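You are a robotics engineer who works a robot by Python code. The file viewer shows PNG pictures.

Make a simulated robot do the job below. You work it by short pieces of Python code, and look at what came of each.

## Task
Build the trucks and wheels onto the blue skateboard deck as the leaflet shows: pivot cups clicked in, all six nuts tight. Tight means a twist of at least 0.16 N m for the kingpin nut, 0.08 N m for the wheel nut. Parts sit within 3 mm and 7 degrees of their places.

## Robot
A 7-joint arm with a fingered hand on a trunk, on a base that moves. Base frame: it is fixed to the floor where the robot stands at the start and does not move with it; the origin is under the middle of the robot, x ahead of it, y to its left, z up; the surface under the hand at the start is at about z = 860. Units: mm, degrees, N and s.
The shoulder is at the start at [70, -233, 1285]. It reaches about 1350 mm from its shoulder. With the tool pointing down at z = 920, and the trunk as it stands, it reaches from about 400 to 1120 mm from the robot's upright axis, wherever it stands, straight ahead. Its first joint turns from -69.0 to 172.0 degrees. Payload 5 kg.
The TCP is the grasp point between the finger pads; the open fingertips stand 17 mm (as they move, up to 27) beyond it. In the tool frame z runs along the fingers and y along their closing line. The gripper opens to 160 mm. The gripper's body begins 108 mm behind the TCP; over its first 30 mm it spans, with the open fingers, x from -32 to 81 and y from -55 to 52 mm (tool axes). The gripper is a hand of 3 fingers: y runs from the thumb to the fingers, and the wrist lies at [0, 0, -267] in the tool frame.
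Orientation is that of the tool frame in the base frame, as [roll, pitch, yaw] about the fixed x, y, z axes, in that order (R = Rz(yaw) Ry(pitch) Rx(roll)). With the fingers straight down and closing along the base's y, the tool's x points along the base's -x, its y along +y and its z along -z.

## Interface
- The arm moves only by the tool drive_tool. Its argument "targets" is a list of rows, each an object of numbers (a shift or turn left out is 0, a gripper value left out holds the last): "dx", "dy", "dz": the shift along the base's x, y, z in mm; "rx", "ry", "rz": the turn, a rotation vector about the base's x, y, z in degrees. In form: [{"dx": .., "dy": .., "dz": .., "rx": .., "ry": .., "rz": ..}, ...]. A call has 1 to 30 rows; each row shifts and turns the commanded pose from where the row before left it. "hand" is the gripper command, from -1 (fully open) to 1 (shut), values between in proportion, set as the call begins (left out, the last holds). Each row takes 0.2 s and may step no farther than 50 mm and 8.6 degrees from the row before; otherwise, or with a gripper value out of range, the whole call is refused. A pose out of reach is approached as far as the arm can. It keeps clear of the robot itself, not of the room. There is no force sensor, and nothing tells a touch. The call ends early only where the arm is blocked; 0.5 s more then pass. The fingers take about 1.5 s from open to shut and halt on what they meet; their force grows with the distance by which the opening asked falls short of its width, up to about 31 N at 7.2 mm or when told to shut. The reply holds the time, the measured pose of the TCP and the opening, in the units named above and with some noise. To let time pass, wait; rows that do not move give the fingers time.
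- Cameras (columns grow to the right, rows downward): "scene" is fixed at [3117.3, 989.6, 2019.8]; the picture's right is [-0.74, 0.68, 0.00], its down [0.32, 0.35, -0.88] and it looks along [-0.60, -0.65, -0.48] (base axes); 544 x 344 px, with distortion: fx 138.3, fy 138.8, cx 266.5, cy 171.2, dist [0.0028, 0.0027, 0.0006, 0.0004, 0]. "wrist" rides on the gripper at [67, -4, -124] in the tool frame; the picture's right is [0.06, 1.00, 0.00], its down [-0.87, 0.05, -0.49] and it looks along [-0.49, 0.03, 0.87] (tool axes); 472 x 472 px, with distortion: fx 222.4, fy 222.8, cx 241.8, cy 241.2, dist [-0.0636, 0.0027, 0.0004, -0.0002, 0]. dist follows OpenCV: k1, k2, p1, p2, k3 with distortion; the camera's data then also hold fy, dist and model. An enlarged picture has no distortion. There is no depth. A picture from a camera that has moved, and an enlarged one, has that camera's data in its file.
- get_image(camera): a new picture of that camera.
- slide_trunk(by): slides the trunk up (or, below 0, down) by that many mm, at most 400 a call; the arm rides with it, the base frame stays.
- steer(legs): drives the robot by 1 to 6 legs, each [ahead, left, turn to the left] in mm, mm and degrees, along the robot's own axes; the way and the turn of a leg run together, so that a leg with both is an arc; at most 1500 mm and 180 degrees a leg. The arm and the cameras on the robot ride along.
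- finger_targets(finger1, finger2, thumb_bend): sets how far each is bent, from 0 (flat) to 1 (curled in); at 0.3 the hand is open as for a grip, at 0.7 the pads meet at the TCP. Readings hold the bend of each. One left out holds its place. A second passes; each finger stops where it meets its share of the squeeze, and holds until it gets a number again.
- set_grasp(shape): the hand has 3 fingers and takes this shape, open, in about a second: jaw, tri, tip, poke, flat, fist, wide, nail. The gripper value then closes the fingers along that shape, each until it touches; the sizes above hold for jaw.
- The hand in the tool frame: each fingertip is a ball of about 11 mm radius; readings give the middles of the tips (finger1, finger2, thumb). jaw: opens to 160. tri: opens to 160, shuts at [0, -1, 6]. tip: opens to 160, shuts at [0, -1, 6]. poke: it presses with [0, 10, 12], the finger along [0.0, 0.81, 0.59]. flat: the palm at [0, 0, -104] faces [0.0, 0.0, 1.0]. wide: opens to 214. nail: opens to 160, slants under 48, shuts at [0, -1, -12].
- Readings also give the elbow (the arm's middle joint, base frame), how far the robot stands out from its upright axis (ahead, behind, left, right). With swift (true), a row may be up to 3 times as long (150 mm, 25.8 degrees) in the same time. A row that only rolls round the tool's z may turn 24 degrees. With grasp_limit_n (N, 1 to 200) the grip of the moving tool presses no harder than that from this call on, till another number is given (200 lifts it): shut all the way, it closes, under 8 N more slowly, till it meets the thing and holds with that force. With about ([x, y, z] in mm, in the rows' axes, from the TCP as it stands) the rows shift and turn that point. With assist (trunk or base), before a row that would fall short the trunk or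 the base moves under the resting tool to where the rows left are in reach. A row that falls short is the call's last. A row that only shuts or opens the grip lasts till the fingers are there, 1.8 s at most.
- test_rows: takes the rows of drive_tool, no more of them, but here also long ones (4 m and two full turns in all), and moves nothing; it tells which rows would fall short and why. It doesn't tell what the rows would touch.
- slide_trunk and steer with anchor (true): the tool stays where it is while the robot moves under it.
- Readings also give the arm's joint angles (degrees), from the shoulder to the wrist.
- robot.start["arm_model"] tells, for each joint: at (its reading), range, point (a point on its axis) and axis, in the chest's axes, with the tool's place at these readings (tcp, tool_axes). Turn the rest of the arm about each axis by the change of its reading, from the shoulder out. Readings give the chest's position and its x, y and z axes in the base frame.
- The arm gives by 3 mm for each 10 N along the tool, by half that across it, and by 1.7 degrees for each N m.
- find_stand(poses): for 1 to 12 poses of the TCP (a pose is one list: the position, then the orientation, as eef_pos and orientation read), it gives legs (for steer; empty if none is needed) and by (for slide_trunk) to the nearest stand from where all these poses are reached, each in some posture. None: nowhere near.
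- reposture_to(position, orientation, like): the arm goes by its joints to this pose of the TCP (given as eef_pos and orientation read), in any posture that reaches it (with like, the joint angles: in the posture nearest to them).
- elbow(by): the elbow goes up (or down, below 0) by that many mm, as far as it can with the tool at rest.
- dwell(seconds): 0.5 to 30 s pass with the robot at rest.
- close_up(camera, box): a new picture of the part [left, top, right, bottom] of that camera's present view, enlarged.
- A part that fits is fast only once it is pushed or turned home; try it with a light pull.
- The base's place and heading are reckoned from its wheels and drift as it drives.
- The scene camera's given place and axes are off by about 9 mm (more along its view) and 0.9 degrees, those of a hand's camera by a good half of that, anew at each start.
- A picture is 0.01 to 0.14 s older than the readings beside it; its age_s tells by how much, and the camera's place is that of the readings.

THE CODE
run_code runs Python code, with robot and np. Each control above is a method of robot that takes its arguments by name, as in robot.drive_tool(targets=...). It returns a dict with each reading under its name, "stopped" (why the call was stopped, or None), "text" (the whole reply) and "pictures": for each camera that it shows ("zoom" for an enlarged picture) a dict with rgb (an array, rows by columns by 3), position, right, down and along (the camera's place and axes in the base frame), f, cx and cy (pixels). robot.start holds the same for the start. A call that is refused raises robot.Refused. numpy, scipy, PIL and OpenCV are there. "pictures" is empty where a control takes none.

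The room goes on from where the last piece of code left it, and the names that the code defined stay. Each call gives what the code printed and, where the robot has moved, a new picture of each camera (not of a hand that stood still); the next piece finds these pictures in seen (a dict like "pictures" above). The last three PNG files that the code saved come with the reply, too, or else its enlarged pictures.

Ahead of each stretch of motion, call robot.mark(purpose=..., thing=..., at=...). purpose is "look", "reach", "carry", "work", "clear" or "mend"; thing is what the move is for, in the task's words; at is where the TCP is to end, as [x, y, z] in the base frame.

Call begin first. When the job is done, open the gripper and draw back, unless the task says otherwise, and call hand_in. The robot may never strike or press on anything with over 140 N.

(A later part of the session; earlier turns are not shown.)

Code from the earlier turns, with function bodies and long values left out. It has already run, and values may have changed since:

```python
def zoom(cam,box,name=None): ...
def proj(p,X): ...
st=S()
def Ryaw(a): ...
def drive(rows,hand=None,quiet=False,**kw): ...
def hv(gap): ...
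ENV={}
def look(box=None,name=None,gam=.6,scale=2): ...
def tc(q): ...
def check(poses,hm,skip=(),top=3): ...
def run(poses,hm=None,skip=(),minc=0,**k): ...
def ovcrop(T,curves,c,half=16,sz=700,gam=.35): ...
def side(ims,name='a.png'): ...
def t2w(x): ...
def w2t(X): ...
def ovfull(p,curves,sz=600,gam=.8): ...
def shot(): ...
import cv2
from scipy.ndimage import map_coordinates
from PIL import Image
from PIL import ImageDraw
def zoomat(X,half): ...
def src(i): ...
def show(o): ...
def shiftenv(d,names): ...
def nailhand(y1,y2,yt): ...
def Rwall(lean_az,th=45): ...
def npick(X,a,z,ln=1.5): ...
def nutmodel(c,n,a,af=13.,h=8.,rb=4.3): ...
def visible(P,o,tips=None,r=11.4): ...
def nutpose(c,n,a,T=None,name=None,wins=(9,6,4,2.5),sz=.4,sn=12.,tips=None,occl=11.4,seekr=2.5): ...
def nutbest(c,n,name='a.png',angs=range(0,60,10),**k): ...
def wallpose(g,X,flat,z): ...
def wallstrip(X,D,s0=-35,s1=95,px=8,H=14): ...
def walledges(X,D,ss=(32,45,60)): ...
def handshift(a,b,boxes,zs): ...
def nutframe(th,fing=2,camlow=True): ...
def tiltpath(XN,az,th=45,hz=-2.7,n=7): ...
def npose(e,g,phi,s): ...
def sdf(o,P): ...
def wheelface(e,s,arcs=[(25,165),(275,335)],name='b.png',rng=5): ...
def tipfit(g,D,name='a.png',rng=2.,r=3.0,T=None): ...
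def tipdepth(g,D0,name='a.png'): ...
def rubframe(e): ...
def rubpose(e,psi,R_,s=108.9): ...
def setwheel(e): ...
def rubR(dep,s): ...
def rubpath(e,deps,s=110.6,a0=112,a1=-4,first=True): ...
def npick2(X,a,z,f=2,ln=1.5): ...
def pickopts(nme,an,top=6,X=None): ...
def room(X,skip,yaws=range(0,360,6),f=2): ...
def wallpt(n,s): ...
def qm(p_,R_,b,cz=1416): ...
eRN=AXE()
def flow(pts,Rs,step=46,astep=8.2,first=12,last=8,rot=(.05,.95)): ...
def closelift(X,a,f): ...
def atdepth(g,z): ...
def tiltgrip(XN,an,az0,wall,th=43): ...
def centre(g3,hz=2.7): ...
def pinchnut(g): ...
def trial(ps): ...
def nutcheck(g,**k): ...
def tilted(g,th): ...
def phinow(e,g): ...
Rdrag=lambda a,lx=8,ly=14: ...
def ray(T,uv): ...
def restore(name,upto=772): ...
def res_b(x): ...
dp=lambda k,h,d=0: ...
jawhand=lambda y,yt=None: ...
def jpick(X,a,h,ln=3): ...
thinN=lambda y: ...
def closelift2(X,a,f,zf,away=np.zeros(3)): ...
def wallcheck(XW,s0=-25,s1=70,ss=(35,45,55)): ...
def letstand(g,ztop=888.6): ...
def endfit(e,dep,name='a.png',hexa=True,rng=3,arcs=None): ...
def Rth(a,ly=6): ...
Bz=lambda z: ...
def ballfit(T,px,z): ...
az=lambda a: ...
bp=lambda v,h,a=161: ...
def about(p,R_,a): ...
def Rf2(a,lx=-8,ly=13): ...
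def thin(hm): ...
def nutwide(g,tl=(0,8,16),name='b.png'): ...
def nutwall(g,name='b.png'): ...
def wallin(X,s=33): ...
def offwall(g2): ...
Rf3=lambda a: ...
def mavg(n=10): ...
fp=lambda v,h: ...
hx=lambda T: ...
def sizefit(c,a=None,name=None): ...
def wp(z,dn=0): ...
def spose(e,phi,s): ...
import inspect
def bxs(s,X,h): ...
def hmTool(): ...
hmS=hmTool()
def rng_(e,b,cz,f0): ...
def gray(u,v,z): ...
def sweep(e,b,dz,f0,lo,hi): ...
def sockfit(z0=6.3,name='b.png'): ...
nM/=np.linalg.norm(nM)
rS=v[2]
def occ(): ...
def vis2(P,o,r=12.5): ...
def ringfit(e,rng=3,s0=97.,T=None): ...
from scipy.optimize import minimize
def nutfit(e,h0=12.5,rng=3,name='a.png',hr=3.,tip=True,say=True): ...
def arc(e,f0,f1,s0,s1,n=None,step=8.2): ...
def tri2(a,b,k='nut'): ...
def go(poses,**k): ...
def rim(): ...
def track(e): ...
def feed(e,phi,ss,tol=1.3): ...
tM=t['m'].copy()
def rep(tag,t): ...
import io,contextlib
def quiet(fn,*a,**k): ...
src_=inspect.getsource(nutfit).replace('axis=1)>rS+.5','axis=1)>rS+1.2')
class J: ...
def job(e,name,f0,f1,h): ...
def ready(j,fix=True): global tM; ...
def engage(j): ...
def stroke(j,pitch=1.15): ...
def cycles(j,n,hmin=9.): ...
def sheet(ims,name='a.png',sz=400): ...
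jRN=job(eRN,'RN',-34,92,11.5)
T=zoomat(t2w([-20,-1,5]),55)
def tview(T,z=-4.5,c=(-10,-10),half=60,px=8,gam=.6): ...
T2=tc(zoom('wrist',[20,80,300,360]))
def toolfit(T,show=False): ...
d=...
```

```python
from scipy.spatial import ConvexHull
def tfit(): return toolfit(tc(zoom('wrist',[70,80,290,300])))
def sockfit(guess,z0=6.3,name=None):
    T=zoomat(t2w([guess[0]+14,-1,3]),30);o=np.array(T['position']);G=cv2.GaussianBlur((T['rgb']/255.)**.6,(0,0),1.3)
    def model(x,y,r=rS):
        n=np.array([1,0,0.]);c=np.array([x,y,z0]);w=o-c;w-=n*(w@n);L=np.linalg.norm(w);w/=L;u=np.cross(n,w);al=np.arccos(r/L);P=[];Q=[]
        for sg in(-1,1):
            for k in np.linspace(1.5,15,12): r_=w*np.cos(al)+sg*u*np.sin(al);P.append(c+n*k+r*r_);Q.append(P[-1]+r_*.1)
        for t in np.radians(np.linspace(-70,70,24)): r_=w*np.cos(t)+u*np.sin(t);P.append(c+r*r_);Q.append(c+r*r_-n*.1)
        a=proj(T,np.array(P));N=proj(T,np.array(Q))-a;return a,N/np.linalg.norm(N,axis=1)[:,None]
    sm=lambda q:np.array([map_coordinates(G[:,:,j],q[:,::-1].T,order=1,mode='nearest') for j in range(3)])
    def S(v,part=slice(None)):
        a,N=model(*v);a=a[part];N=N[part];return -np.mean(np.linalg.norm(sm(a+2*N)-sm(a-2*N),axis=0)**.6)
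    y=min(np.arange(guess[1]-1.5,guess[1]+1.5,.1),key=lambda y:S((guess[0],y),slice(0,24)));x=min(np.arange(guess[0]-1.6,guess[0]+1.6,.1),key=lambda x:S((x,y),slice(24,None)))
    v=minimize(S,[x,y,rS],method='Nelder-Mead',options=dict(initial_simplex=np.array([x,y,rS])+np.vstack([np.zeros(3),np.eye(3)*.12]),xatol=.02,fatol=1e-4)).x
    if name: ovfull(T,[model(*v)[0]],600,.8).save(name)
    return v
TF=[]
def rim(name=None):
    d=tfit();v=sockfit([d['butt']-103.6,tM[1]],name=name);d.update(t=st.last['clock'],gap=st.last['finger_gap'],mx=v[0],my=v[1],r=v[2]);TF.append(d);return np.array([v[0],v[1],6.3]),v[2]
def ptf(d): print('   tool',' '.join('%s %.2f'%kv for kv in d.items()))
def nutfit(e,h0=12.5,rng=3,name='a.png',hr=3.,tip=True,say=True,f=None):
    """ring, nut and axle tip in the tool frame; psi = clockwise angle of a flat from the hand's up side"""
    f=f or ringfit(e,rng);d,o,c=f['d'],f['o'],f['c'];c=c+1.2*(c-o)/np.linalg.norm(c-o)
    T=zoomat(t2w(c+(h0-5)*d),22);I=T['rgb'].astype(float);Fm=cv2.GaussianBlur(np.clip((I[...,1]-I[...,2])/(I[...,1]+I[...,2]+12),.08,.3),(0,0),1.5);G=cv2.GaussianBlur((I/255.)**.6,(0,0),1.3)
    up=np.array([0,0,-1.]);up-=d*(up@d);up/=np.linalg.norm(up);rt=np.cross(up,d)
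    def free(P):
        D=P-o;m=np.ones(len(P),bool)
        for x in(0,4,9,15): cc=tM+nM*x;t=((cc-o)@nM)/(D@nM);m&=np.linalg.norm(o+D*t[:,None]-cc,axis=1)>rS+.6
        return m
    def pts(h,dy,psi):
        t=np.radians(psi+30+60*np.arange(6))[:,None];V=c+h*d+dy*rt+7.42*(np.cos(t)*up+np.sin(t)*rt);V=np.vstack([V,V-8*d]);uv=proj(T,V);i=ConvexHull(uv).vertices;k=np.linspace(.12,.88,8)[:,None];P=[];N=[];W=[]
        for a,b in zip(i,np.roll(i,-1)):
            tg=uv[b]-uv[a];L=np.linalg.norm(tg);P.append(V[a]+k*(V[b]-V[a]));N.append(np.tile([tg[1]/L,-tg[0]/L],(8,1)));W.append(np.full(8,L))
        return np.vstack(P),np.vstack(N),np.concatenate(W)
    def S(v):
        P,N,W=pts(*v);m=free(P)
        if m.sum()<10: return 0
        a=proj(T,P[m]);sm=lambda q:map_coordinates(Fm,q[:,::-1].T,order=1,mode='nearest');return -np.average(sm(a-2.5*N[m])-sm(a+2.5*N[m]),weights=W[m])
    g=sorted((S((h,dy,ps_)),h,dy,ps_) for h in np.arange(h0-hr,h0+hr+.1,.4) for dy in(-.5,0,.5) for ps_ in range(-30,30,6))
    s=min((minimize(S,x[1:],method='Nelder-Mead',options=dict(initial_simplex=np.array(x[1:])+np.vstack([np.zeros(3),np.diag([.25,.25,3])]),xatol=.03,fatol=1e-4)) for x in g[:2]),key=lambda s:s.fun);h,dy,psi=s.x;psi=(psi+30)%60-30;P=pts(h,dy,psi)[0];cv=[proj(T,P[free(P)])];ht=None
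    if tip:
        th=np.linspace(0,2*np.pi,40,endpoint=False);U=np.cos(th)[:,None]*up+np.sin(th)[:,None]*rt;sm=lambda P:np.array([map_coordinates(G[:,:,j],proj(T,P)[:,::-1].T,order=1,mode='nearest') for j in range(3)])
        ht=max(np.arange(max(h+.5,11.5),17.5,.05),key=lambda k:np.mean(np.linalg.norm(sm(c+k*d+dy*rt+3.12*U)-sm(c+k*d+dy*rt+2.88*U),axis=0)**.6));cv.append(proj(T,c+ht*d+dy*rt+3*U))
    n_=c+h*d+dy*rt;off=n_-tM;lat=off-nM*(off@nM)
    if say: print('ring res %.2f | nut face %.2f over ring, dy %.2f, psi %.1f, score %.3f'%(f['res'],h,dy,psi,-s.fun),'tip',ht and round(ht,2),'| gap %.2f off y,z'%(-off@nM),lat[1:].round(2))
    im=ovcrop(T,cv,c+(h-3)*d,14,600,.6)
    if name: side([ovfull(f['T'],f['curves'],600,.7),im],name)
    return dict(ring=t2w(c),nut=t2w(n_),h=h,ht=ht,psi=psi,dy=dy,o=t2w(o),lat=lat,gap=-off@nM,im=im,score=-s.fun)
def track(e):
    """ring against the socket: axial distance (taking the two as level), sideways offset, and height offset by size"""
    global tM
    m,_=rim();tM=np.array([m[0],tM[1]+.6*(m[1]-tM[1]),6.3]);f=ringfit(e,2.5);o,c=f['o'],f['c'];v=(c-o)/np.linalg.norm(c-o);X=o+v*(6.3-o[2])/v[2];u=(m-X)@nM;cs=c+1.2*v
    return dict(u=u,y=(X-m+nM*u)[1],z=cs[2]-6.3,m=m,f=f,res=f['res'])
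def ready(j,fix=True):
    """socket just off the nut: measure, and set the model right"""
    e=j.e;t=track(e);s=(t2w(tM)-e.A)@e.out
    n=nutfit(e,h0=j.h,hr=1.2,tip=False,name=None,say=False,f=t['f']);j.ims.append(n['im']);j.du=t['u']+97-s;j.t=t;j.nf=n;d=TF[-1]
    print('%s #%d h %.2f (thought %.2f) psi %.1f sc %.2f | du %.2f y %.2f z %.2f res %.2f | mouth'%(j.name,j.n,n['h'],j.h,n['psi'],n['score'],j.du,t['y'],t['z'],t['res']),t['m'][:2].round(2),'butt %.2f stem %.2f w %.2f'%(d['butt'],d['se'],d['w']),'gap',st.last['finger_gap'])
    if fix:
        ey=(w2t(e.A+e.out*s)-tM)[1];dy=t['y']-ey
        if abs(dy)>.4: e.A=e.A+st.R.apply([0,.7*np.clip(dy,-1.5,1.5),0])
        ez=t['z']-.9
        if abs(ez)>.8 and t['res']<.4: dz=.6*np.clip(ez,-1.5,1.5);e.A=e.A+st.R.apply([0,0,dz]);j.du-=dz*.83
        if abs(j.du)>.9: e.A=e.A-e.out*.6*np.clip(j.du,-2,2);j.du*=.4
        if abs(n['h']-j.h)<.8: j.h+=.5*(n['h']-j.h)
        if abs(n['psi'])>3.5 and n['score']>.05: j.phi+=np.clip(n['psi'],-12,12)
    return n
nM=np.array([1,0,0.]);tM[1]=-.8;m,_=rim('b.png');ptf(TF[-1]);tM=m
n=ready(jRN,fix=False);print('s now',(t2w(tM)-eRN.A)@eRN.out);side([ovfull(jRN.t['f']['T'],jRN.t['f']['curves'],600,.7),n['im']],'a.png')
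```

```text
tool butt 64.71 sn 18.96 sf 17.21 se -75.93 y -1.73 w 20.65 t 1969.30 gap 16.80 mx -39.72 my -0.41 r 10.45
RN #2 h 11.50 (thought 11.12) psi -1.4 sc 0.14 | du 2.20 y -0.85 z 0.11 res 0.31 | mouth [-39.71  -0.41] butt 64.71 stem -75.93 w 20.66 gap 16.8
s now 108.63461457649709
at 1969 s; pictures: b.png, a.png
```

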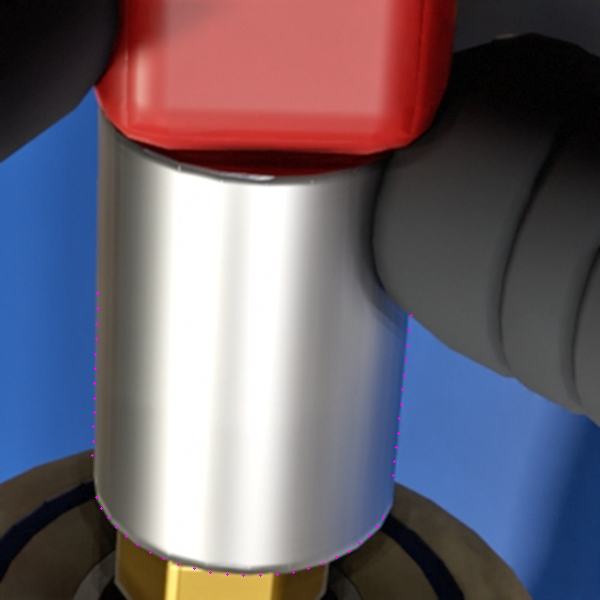

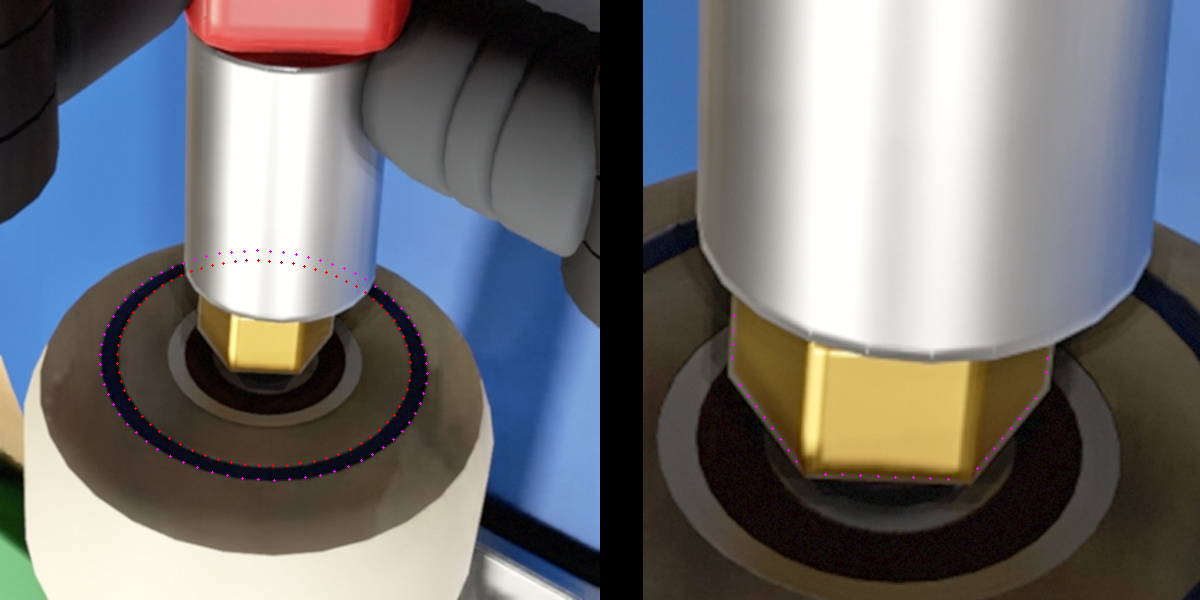

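```python
exec(inspect.getsource(nutfit).replace('V-8*d','V-7.7*d')) if False else None
_nf=nutfit
def nutfit(e,h0=12.5,**k):
    n=_nf(e,h0=h0+.3,**k);n['h']-=.3;n['nut']=n['nut']-e.out*.3;return n
eRN.A=eRN.A-eRN.out*2.2+st.R.apply([0,-.85-(w2t(eRN.A+eRN.out*108.6)-tM)[1],0])*.8;jRN.h=11.15
def engage(j,log=False):
    e=j.e;sN=97+j.h;go([spose(e,j.phi,sN+1),spose(e,j.phi,sN-.8),spose(e,j.phi,sN-2.3)]);t=track(e);j.t=t;deep=sN-97-t['u']
    if log or deep<.9: print('  in by %.2f y %.2f z %.2f'%(deep,t['y'],t['z']));ptf(TF[-1])
    return deep>=.9
def stroke(j,pitch=1.1,log=False):
    e=j.e;sN=97+j.h;dh=pitch*(j.f1-j.b-j.phi)/360;sE=max(sN-5.,98.6+dh)
    P=[spose(e,j.phi+2,sE+1),spose(e,j.phi+6,sE)]+arc(e,j.phi+6,j.f1,sE,sE-dh,step=6.)
    P+=[P[-1],spose(e,j.f1-1,sE+2.5),spose(e,j.f1-3,sN-dh+2.5)];r=go(P);assert not r['stopped']
    if log: rim();ptf(TF[-1])
    j.h-=dh;j.n+=1;j.phi=j.f0;r=go(arc(e,j.f1-3,j.f0,97+j.h+2.7,97+j.h+2.7));assert not r['stopped']
def cycles(j,n,hmin=9.,log=False):
    for k in range(n):
        if j.h<hmin: print('near the seat');return True
        if not engage(j,log): return False
        stroke(j,log=log);ready(j)
        if log: ptf(TF[-1])
    return True
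print(cycles(jRN,2,log=True));sheet(jRN.ims[-3:]);print(st.last['clock'],st.last['fingertips'])
tview(zoomat(t2w([-20,-1,5]),55),c=(-20,0),half=50,px=8).save('b.png')
```

```text
in by 3.57 y 0.05 z 0.54
   tool butt 64.63 sn 19.22 sf 17.72 se -75.49 y -1.56 w 20.49 t 1970.20 gap 16.80 mx -40.39 my -0.58 r 10.52
   tool butt 64.80 sn 19.90 sf 17.44 se -75.45 y -3.73 w 24.40 t 1975.90 gap 17.40 mx -39.90 my -0.49 r 10.50
RN #3 h 10.78 (thought 10.79) psi -0.8 sc 0.14 | du -0.96 y 0.18 z 0.72 res 0.49 | mouth [-38.78  -0.18] butt 65.09 stem -75.20 w 20.39 gap 17.6
   tool butt 65.09 sn 19.80 sf 17.91 se -75.20 y -1.75 w 20.39 t 1979.80 gap 17.60 mx -38.78 my -0.18 r 10.40
  in by 3.20 y 0.30 z 1.19
   tool butt 64.97 sn 19.98 sf 18.28 se -74.79 y -1.70 w 20.18 t 1980.80 gap 17.50 mx -39.51 my -0.19 r 10.49
   tool butt 64.98 sn 20.63 sf 17.58 se -75.01 y -3.91 w 24.59 t 1986.40 gap 17.40 mx -38.84 my -0.07 r 10.41
RN #4 h 10.55 (thought 10.42) psi -0.5 sc 0.14 | du 0.29 y 1.30 z 0.43 res 0.52 | mouth [-38.11   0.22] butt 65.16 stem -74.72 w 19.87 gap 17.7
   tool butt 65.16 sn 20.45 sf 18.34 se -74.72 y -1.26 w 19.87 t 1990.40 gap 17.70 mx -38.11 my 0.22 r 10.47
True
1990.4 [[14.2, 17.2, 5.2], [-14.7, 15.9, 6.4], [0.0, -19.2, 3.7]]
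at 1990 s; pictures: scene, wrist, a.png, b.png
```

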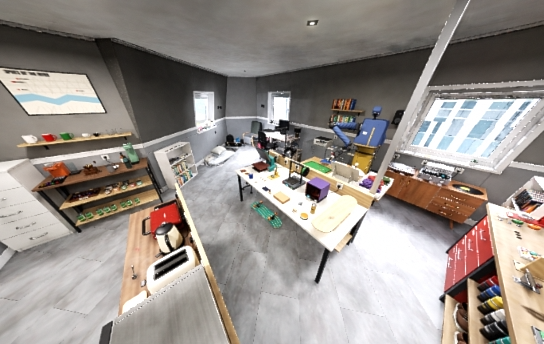

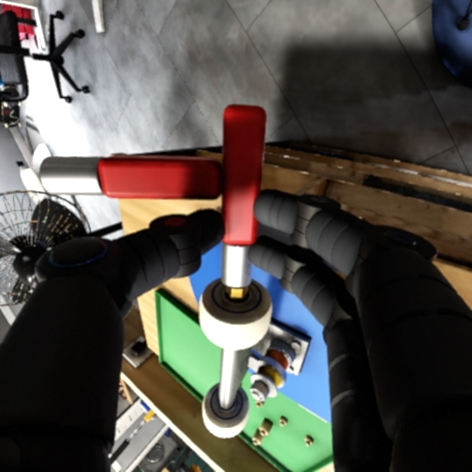

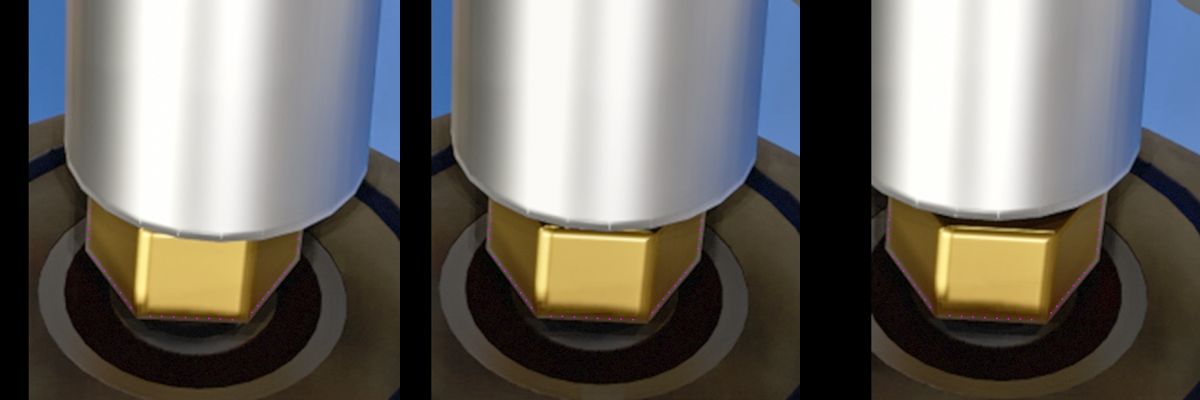

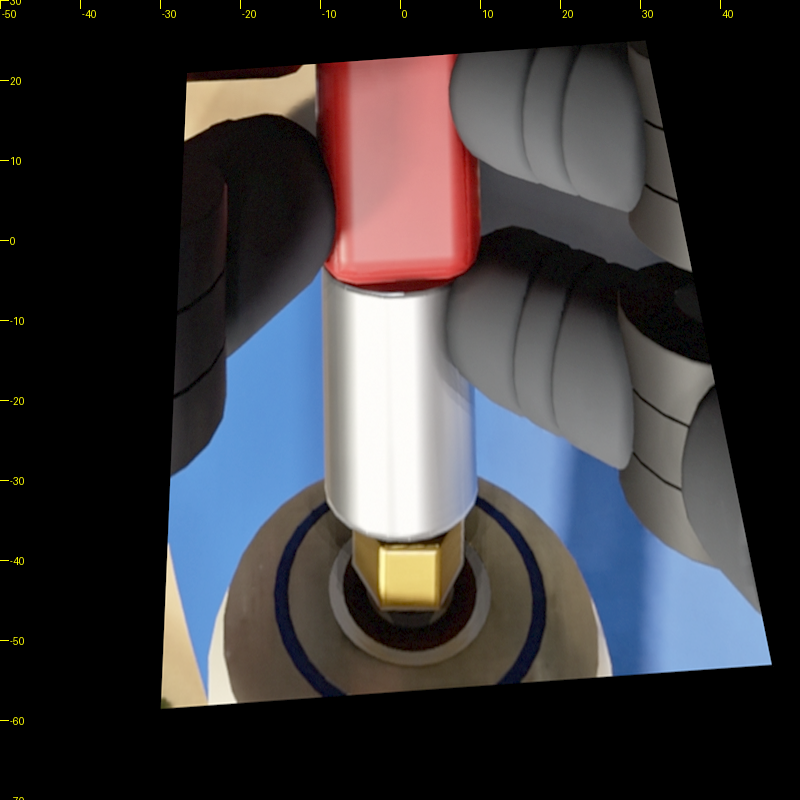

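```python
print(ENV['deck'],ENV['brack'],ENV['brackL'],ENV['cradle'])
o=ENV['deck'];zz=np.arange(900,960,.1)
for xy in((602,277),(560,277),(650,277)): print(xy,zz[sdf(o,np.c_[np.full(len(zz),xy[0]),np.full(len(zz),xy[1]),zz])<=0].max())
zD=zz[sdf(o,np.c_[np.full(len(zz),602),np.full(len(zz),277),zz])<=0].max()
GD=np.array([618,300,zD+17]);RDk=Ryaw(-3.1)
robot.mark(purpose='mend',thing='T-tool',at=[float(x) for x in GD])
pa,Ra=spose(eRN,-34,124)
ps=[spose(eRN,-34,115),(pa,Ra)];p_s,R_s=st.p,st.R
st.p,st.R=pa,Ra;ps+=flow([pa+[-2,25,45],(480,210,1050),(590,290,1020),GD+[0,0,28]],[RDk],step=40,astep=6,first=10,rot=(.1,.8));st.p,st.R=p_s,R_s
run(ps,hmS,skip=('haxleR',),minc=8)
d=tfit();ptf(d)
```

```text
('box', array([604.7, 274. , 930. ]), array([[ 1.  ,  0.05,  0.  ],
       [-0.05,  1.  , -0.  ],
       [-0.  ,  0.  ,  1.  ]]), array([103.  , 267.58,   6.5 ])) ('box', array([696.14, 131.83, 900.  ]), array([[ 1.  ,  0.09,  0.  ],
       [-0.09,  1.  ,  0.  ],
       [ 0.  ,  0.  ,  1.  ]]), array([ 7., 18., 39.])) ('box', array([711., 418., 900.]), array([[ 1.  ,  0.04,  0.  ],
       [-0.04,  1.  ,  0.  ],
       [ 0.  ,  0.  ,  1.  ]]), array([ 8., 19., 40.])) ('box', array([662., 273., 863.]), array([[ 1.  ,  0.04,  0.  ],
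       [-0.04,  1.  , -0.  ],
       [-0.  ,  0.  ,  1.  ]]), array([ 53., 195.,   5.]))
(602, 277) 936.4000000000083
(560, 277) 936.4000000000083
(650, 277) 936.4000000000083
clear [(6.4, 'wheelRN', 'tool', 0), (25.9, 'deck', 'tool', 13), (42.5, 'hmidR', 'tool', 0)] 14
Traceback (most recent call last):
  File "code874", line 10, in <module>
    run(ps,hmS,skip=('haxleR',),minc=8)
    ~~~^^^^^^^^^^^^^^^^^^^^^^^^^^^^^^^^
  File "code42", line 36, in run
    if c[0][0]<minc: raise Exception('too close')
                     ^^^^^^^^^^^^^^^^^^^^^^^^^^^^
Exception: too close
at 1990 s; pictures: none, as the robot has not moved
```

```python
print(check(ps[2:],hmS,('haxleR',)));run(ps,hmS,skip=('haxleR','wheelRN'),minc=8)
d=tfit();ptf(d)
tview(tc(zoom('wrist',[20,60,320,360])),c=(10,-40),half=80,px=6).save('b.png')
```

```text
[(9.9, 'wheelRN', 'tool', 0), (25.9, 'deck', 'tool', 11), (46.1, 'hmidR', 'tool', 0)]
clear [(25.9, 'deck', 'tool', 13), (42.5, 'hmidR', 'tool', 0), (68.3, 'hbodyR', 'tool', 0)] 14
t 1993.7 cmd [618.  300.  981.4] meas-cmd [ 1.58 -3.81  2.32] rot [ 0.45 -0.27 -1.07] gap 17.9 q [98, 31, -124, 115, -60, -6, 84] 
   tool butt 64.97 sn 21.03 sf 18.91 se -74.25 y -1.29 w 19.48
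at 1994 s; pictures: scene, wrist, b.png
```

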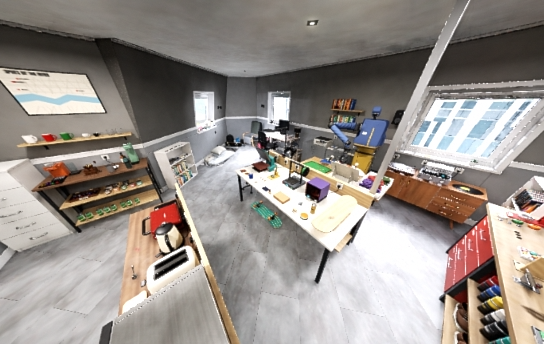

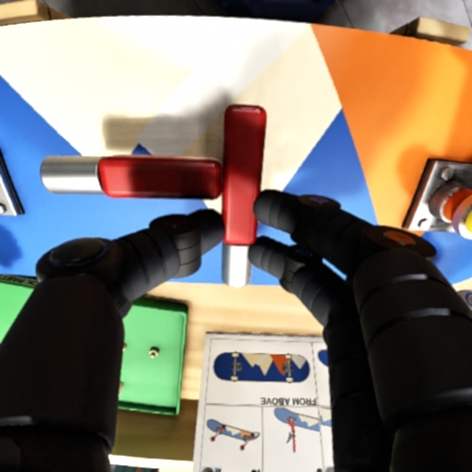

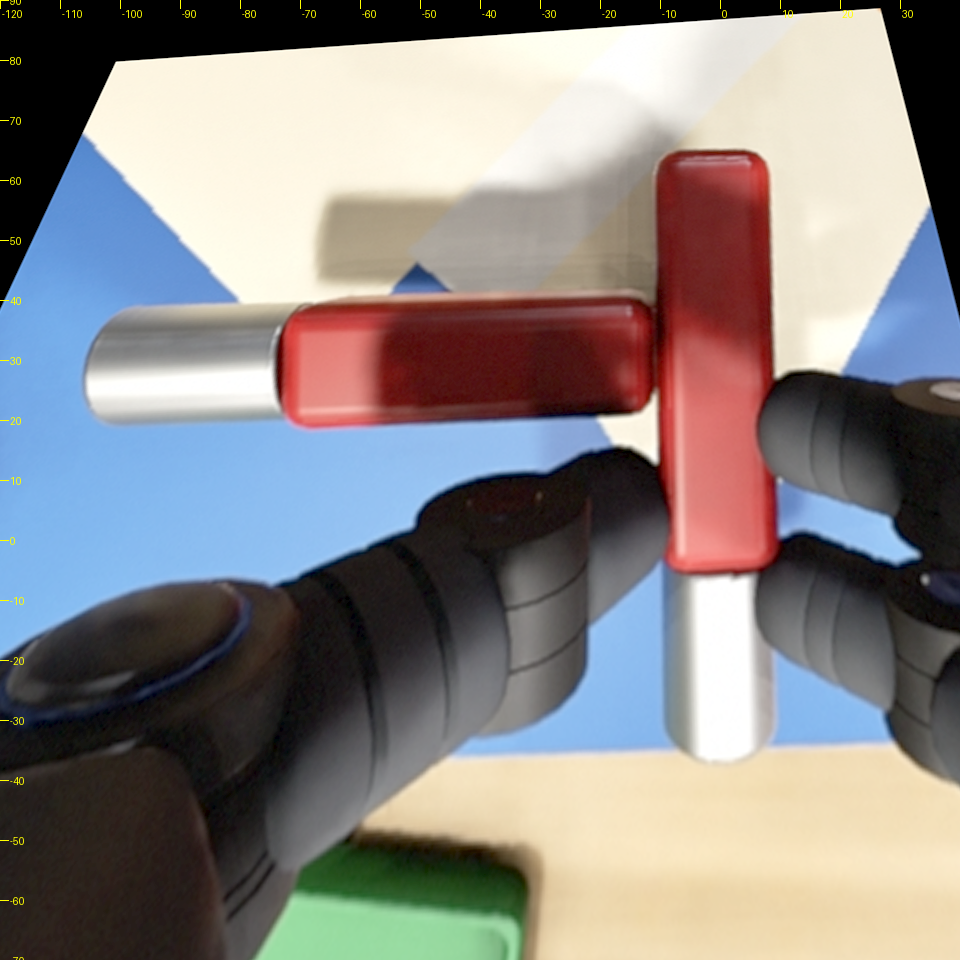

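```python
seen_=set()
for p_,R_,r in st.log:
    if r.get('shape')=='nail' and 'fingertips' in r and int(r['finger_gap']//5) not in seen_: seen_.add(int(r['finger_gap']//5));print(r['finger_gap'],r['fingertips'],r['bend'])
def down(z): return go([(np.r_[st.p[:2],k],st.R) for k in z])
down([974,968,963,960,957.5]);ptf(tfit());print(st.m-st.p)
drive([{}],hand=hv(33),quiet=True);r=robot.dwell(seconds=.5);st.last=r;look();ptf(tfit());print(r['finger_gap'],r['fingertips'])
def touch(zs):
    a=shot();FP=[t2w([-36,-1,-3]),t2w([58,-1,-3]),t2w([28,-75,-3])]
    for z in zs:
        dz=z-st.p[2];down([z]);b=shot();h=handshift(a,b,[bxs(b,X,16) for X in FP],[X[2] for X in FP]);print(z,'asked',round(dz,1),'seen',h);a=b
        if h[2]>.5*dz: break
    return z
zT=touch([955.5,954,952.5,951,949.5,948]);ptf(tfit())
tview(tc(zoom('wrist',[20,60,320,360])),c=(10,-40),half=80,px=6).save('b.png')
```

```text
35.0 [[14.5, 29.3, -11.8], [-15.6, 29.1, -12.3], [0.5, -30.6, -13.1]] [0.66, 0.66, 0.51]
13.1 [[14.5, 16.2, -12.3], [-15.4, 15.3, -11.6], [-0.7, -22.3, -13.7]] [0.72, 0.73, 0.56]
33.3 [[13.9, 27.6, -11.4], [-15.3, 27.2, -12.4], [-0.6, -29.0, -12.7]] [0.66, 0.66, 0.52]
104.1 [[14.8, 57.2, 5.8], [-14.5, 56.2, 6.4], [0.5, -67.0, 4.8]] [0.47, 0.47, 0.41]
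8.5 [[15.0, 12.7, -12.3], [-14.9, 12.6, -11.8], [-0.4, -18.9, -13.7]] [0.73, 0.73, 0.57]
2.9 [[15.0, 8.6, -13.0], [-14.6, 9.5, -12.7], [-0.1, -13.9, -13.5]] [0.75, 0.75, 0.86]
20.8 [[14.6, 21.2, -11.2], [-14.3, 21.8, -11.8], [0.1, -22.8, -12.6]] [0.7, 0.7, 0.55]
54.3 [[15.0, 32.2, -10.9], [-15.7, 32.2, -10.9], [0.5, -46.3, 1.5]] [0.63, 0.63, 0.5]
29.1 [[15.3, 24.6, -11.4], [-14.6, 25.1, -12.2], [0.1, -27.9, -12.7]] [0.68, 0.68, 0.52]
108.5 [[14.8, 65.4, 5.8], [-15.9, 65.1, 6.2], [-0.4, -67.0, 4.8]] [0.43, 0.43, 0.43]
111.5 [[14.8, 65.4, 5.8], [-15.9, 65.1, 6.2], [0.2, -71.4, 4.6]] [0.43, 0.43, 0.42]
19.0 [[15.1, 20.0, -11.6], [-15.5, 20.1, -11.4], [-0.5, -22.1, -13.0]] [0.71, 0.71, 0.56]
80.5 [[15.9, 38.2, -3.7], [-14.7, 41.1, 0.5], [-0.5, -64.3, 5.5]] [0.58, 0.56, 0.45]
160.1 [[15.1, 91.3, 7.5], [-15.7, 91.4, 6.3], [0.0, -92.2, 4.9]] [0.3, 0.29, 0.3]
41.8 [[15.3, 32.0, -12.1], [-14.5, 32.5, -11.6], [0.3, -34.0, -13.3]] [0.63, 0.63, 0.5]
159.9 [[15.7, 91.2, 5.7], [-14.8, 90.3, 5.6], [-0.6, -91.5, 4.9]] [0.3, 0.3, 0.3]
89.6 [[15.1, 56.4, 6.0], [-15.5, 55.1, 5.9], [0.5, -56.7, 4.7]] [0.48, 0.48, 0.48]
91.9 [[15.1, 56.4, 6.0], [-15.5, 55.1, 5.9], [-0.6, -56.4, 5.1]] [0.48, 0.48, 0.47]
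   tool butt 65.04 sn 20.76 sf 18.91 se -74.17 y -1.22 w 19.34
[ 0.83 -2.77  4.39]
   tool butt 65.79 sn 22.60 sf 21.11 se -69.76 y -2.26 w 19.05
33.2 [[14.6, 25.5, 5.8], [-14.6, 26.7, 6.2], [0.5, -28.1, 4.6]]
955.5 asked -2.0 seen [ 0.11  0.19 -1.16]
954 asked -1.5 seen [-0.42  0.43 -0.92]
952.5 asked -1.5 seen [ 0.05 -0.62 -2.04]
951 asked -1.5 seen [-0.21  0.14 -0.26]
   tool butt 66.18 sn 20.40 sf 19.08 se -72.64 y -1.58 w 20.06
at 1999 s; pictures: scene, wrist, b.png
```

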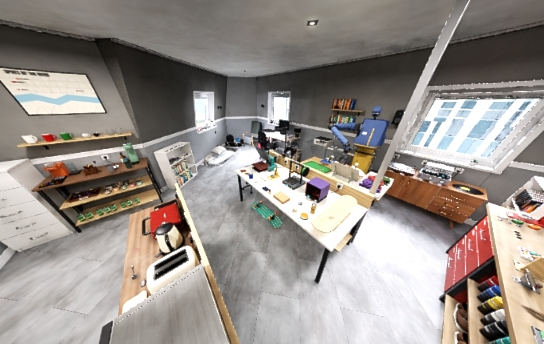

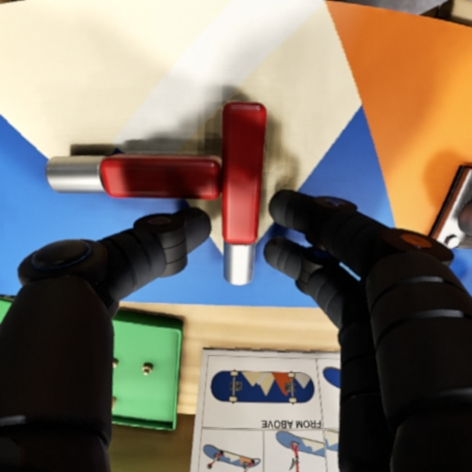

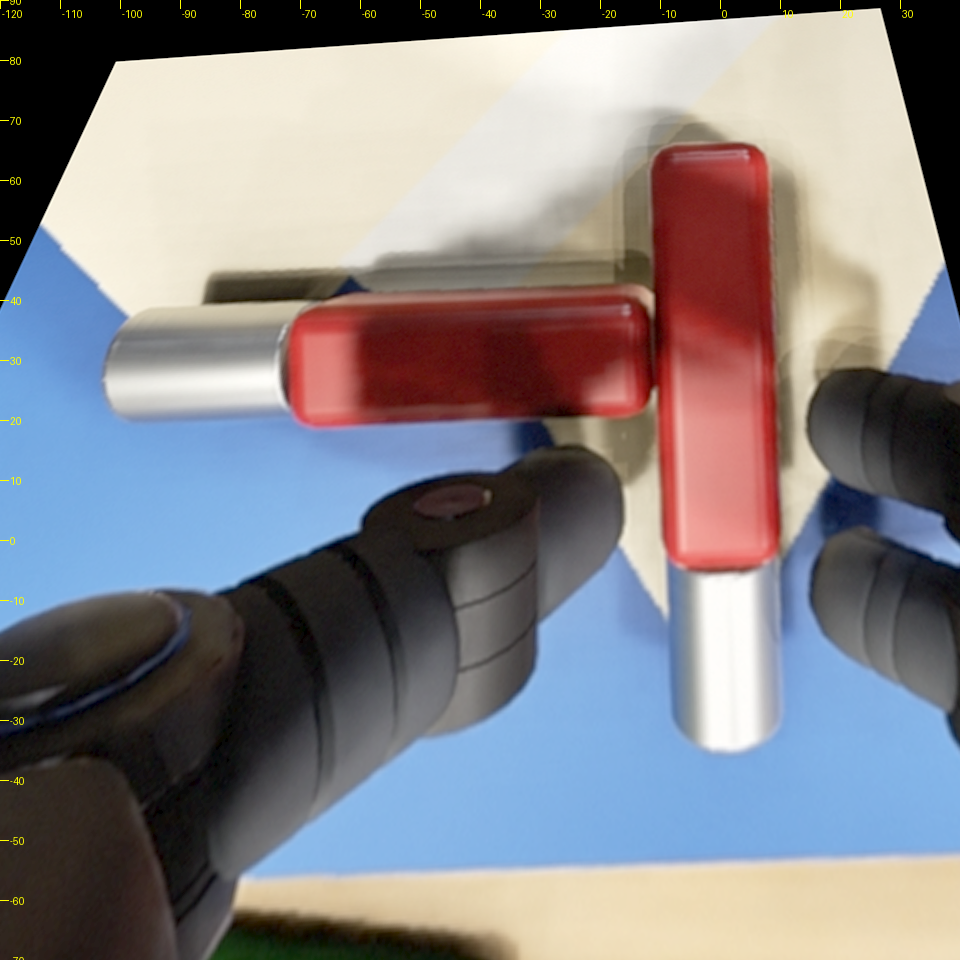

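```python
go([(st.p+st.R.apply([3.2,0,0])+[0,0,-1.5],st.R)]);d=tfit();ptf(d)
hist=[]
for k in range(5):
    down([st.p[2]-2]);d=tfit();zz_=(124-4.5)*((-76.8+1.4+d['y']+4)/(d['se']+4)-1);hist.append(zz_);print('z',st.p[2],'farther than first grip by %.1f'%zz_,'meas-cmd',(st.m-st.p).round(1),st.last['fingertips']);ptf(d)
    if len(hist)>2 and hist[-3]-hist[-1]<1.5: break
tview(tc(zoom('wrist',[20,60,320,360])),c=(10,-40),half=80,px=6).save('b.png')
```

```text
tool butt 63.61 sn 17.33 sf 16.07 se -73.59 y -1.93 w 20.22
z 947.5 farther than first grip by 3.7 meas-cmd [-0.2 -3.4  3.8] [[14.6, 25.5, 5.8], [-14.6, 26.7, 6.2], [0.5, -28.1, 4.6]]
   tool butt 63.29 sn 15.66 sf 14.67 se -74.59 y -1.35 w 20.82
z 945.5 farther than first grip by 3.6 meas-cmd [-0.3 -3.1  5.5] [[14.6, 25.5, 5.8], [-14.6, 26.7, 6.2], [0.5, -28.1, 4.6]]
   tool butt 62.94 sn 15.35 sf 14.29 se -74.89 y -1.65 w 20.75
z 943.5 farther than first grip by 3.4 meas-cmd [ 1.6 -3.6  8.3] [[14.6, 25.5, 5.8], [-14.6, 26.7, 6.2], [0.3, -28.4, 4.0]]
   tool butt 62.92 sn 15.07 sf 14.14 se -75.11 y -1.73 w 20.92
at 2001 s; pictures: scene, wrist, b.png
```

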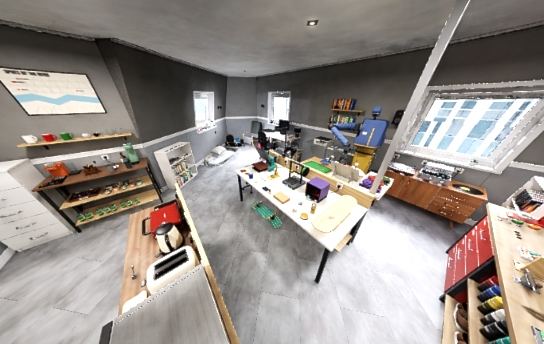

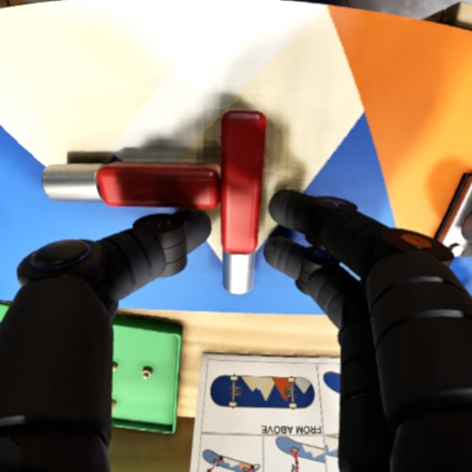

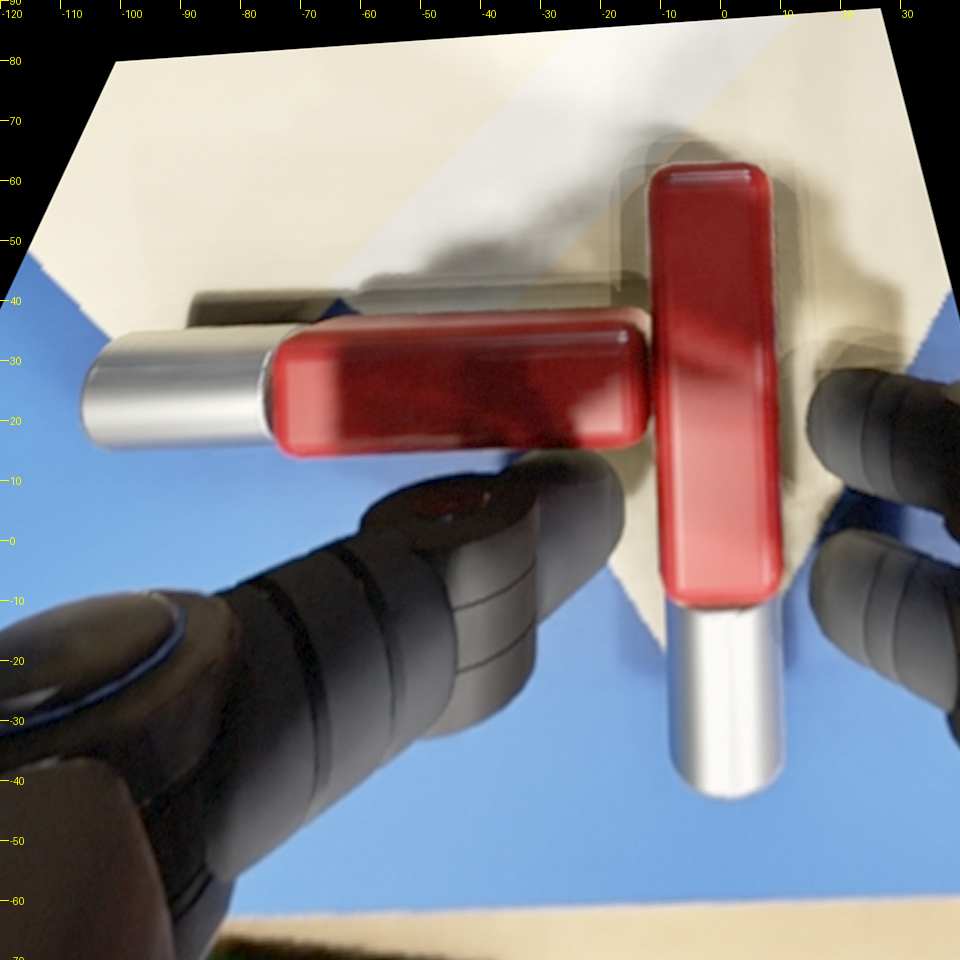

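```python
down([946.3]);drive([{}],hand=1,grasp_limit_n=18,quiet=True);r=robot.dwell(seconds=.5);st.last=r;look();print(r['finger_gap'],r['fingertips']);ptf(tfit())
zSeat=948
robot.mark(purpose='carry',thing='T-tool',at=[float(x) for x in spose(eRN,-34,104)[0]])
down([949,955,966,981]);zS=6.3
def rim(name=None,gain=.25):
    global zS
    d=tfit();g=tM[0]+(d['butt']-TF[-1]['butt']) if TF[-1].get('same',1) else d['butt']-105.3;v=sockfit([g,tM[1]],zS,name=name);zn=-124+(124+zS)*10.47/v[2];z1=zS+gain*np.clip(zn-zS,-4,4);k=(124+z1)/(124+zS);zS=z1
    m=np.array([67+(v[0]-67)*k,-4+(v[1]+4)*k,zS]);d.update(t=st.last['clock'],gap=st.last['finger_gap'],mx=m[0],my=m[1],zn=zn,zS=zS,sink=(d['sn']-d['butt']+47.5)/.41);TF.append(d);return m,v[2]
def track(e):
    """ring against the socket: axial distance (taking the two as level), sideways offset, and height offset by size"""
    global tM
    m,_=rim();tM=np.array([m[0],tM[1]+.6*(m[1]-tM[1]),zS]);f=ringfit(e,2.5);o,c=f['o'],f['c'];v=(c-o)/np.linalg.norm(c-o);X=o+v*(zS-o[2])/v[2];u=(m-X)@nM;cs=c+1.2*v
    return dict(u=u,y=(X-m+nM*u)[1],z=cs[2]-zS,m=m,f=f,res=f['res'])
def newgrip(name=None):
    global tM
    TF[-1]['same']=0;tM[1]=-.8
    for g in(.5,.4,.3): tM,_=rim(name,g)
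    ptf(TF[-1])
newgrip('b.png')
def toend(e,phi,s=128):
    pa,Ra=spose(e,phi,s);return flow([st.p+[0,0,25],(pa+st.p)/2+e.out*50+[0,0,75],pa+e.out*8+[0,0,45],pa],[Ra],step=45,astep=7,first=14,rot=(.2,.9))
ps=toend(eRN,-34);run(ps,hmS,skip=('haxleR',),minc=10)
t=track(eRN);ptf(TF[-1]);print('seen s %.2f y %.2f z %.2f res %.2f'%(t['u']+97,t['y'],t['z'],t['res']));n=nutfit(eRN,h0=10.5,hr=1.5,name='a.png')
```

```text
17.4 [[15.0, 17.6, 6.2], [-14.9, 18.9, 5.8], [0.0, -20.0, 4.8]]
   tool butt 62.79 sn 15.90 sf 14.24 se -75.20 y -2.20 w 20.76
   tool butt 62.70 sn 16.42 sf 13.67 se -76.46 y -2.16 w 20.84 t 2004.30 gap 17.80 mx -42.42 my 1.14 zn 4.41 zS 4.82 sink 2.97
clear [(26.0, 'wheelRN', 'tool', 11), (31.6, 'deck', 'tool', 0), (61.9, 'hmidR', 'tool', 11)] 12
t 2007.6 cmd [420.33  77.15 992.16] meas-cmd [ 1.35 -2.42  5.05] rot [ 0.51 -0.85 -0.73] gap 16.8 q [103, 22, -146, 134, -76, -14, 111] 
   tool butt 63.15 sn 16.53 sf 13.84 se -76.32 y -2.25 w 20.86 t 2007.60 gap 16.80 mx -41.37 my 0.89 zn 3.49 zS 4.49 sink 2.16
seen s 129.99 y 1.06 z 0.08 res 0.48
ring res 0.46 | nut face 10.80 over ring, dy 0.20, psi -0.5, score 0.126 tip 14.1 | gap 22.24 off y,z [0.75 0.04]
at 2008 s; pictures: scene, wrist, b.png, a.png
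```

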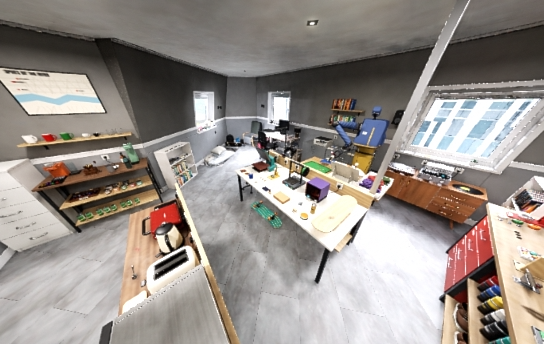

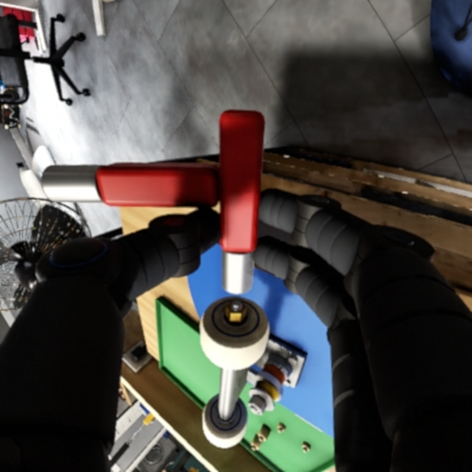

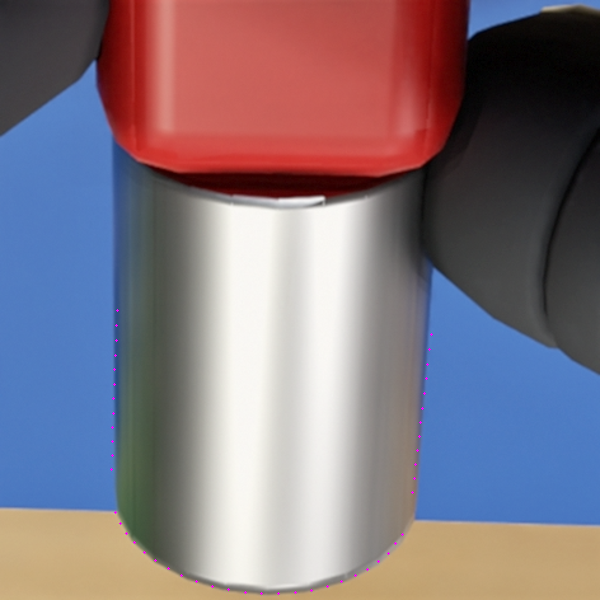

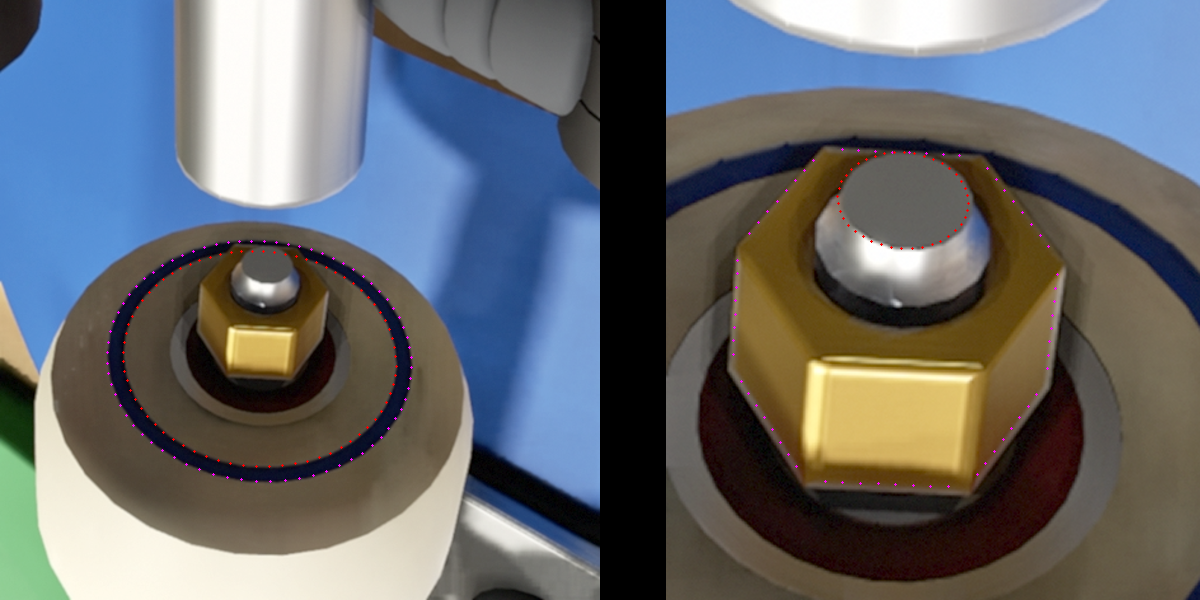

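```python
def setn():
    global nM
    y=np.mean([(d['y']-d['my'])/88 for d in TF[-2:]]);nM=np.array([1,.8*y,0]);nM/=np.linalg.norm(nM)
setn();print(nM)
def place(j,n):
    """take the axle's place from a full view of the nut"""
    e=j.e;e.A=n['ring']-e.out*97+st.R.apply([0,n['dy']*.5,0])-st.R.apply([-.75,0,.9])*1.0
place(jRN,n);jRN.h=10.4
def stroke(j,pitch=1.06,log=False,f1=None):
    e=j.e;f1=j.f1 if f1 is None else f1;sN=97+j.h;dh=pitch*(f1-j.b-j.phi)/360;sE=max(sN-5.,99.2+dh)
    P=[spose(e,j.phi+2,sE+1),spose(e,j.phi+5,sE)]+arc(e,j.phi+5,f1,sE,sE-dh,step=4.6);r=go(P);assert not r['stopped']
    j.h-=dh;j.n+=1;j.phi=j.f0;sO=97+j.h+2.7
    r=go([spose(e,f1-1,sE+2.5),spose(e,f1-3,sO),spose(e,f1-4,sO+.5)]+arc(e,f1-4,j.f0,sO+.5,sO));assert not r['stopped']
def ready(j,fix=True):
    """socket just off the nut: measure, and set the model right"""
    e=j.e;t=track(e);s=(t2w(tM)-e.A)@e.out
    n=nutfit(e,h0=j.h,hr=1.2,tip=False,name=None,say=False,f=t['f']);j.ims.append(n['im']);j.du=t['u']+97-s;j.t=t;j.nf=n;d=TF[-1]
    print('%s #%d h %.2f (count %.2f) psi %.1f sc %.2f | du %.2f y %.2f z %.2f res %.2f | mouth'%(j.name,j.n,n['h'],j.h,n['psi'],n['score'],j.du,t['y'],t['z'],t['res']),t['m'].round(1),'zn %.1f butt %.1f sink %.1f se %.1f w %.2f'%(d['zn'],d['butt'],d['sink'],d['se'],d['w']),'gap',st.last['finger_gap'])
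    if fix:
        em=w2t(e.A+e.out*s)-tM;dy=t['y']-em[1]
        if abs(dy)>.4: e.A=e.A+st.R.apply([0,.7*np.clip(dy,-1.5,1.5),0])
        ez=t['z']-.9-em[2]
        if abs(ez)>.8 and t['res']<.55: dz=.5*np.clip(ez,-1.5,1.5);e.A=e.A+st.R.apply([0,0,dz]);j.du-=dz*.83
        if abs(j.du)>.9: e.A=e.A-e.out*.6*np.clip(j.du,-2,2);j.du*=.4
        if abs(n['psi'])>3.5 and n['score']>.05: j.phi+=np.clip(n['psi'],-12,12)
    return n
def cycles(j,n,hmin=9.,log=False,smax=6.5):
    for k in range(n):
        if j.h<hmin: print('near the seat');return True
        if np.mean([d['sink'] for d in TF[-2:]])>smax: print('tool has crept');return False
        if not engage(j,log): return False
        stroke(j);ready(j)
    return True
robot.mark(purpose='work',thing='right near wheel nut',at=[float(x) for x in spose(eRN,-34,103)[0]])
go(arc(eRN,-34,-34,128,97+jRN.h+2.7,n=3));ready(jRN);print(cycles(jRN,4,log=True));sheet(jRN.ims[-5:]);print(st.last['clock'])
```

```text
[ 1.   -0.03  0.  ]
RN #4 h 10.62 (count 10.40) psi -0.4 sc 0.15 | du 0.34 y 0.05 z 0.51 res 0.53 | mouth [-41.9   0.9   4.3] zn 3.8 butt 63.2 sink 1.8 se -76.3 w 20.99 gap 16.7
  in by 2.37 y 0.16 z 1.07
   tool butt 63.15 sn 16.40 sf 14.13 se -76.29 y -2.11 w 20.88 t 2009.70 gap 16.70 mx -41.88 my 0.83 zn 3.14 zS 4.02 sink 1.84
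RN #5 h 10.27 (count 10.05) psi 0.8 sc 0.14 | du -1.11 y -0.19 z 0.99 res 0.52 | mouth [-41.5   1.1   4.1] zn 4.4 butt 63.5 sink 3.6 se -75.9 w 20.41 gap 15.7
  in by 1.67 y 0.23 z 0.74
   tool butt 63.45 sn 17.73 sf 15.12 se -75.53 y -2.83 w 20.31 t 2021.40 gap 15.70 mx -41.21 my 0.67 zn 1.77 zS 3.54 sink 4.34
RN #6 h 9.27 (count 9.70) psi 1.6 sc 0.11 | du -3.25 y 0.54 z -3.18 res 0.54 | mouth [-40.4   1.1   3.8] zn 4.6 butt 63.8 sink 4.8 se -75.3 w 19.98 gap 16.0
  in by 1.45 y 0.34 z 2.26
   tool butt 63.86 sn 18.50 sf 15.81 se -75.17 y -2.97 w 20.06 t 2033.40 gap 15.90 mx -39.68 my 0.63 zn 3.07 zS 3.62 sink 5.23
RN #7 h 9.08 (count 9.35) psi 3.2 sc 0.11 | du -2.17 y 0.75 z -0.89 res 0.48 | mouth [-39.4   0.5   3.9] zn 4.7 butt 64.1 sink 7.3 se -74.2 w 19.41 gap 15.5
  in by 0.89 y 0.46 z 2.19
   tool butt 64.18 sn 19.87 sf 17.59 se -74.00 y -2.69 w 19.60 t 2044.90 gap 15.50 mx -39.13 my 0.07 zn 4.12 zS 3.95 sink 7.77
False
2044.9
at 2045 s; pictures: scene, wrist, a.png
```

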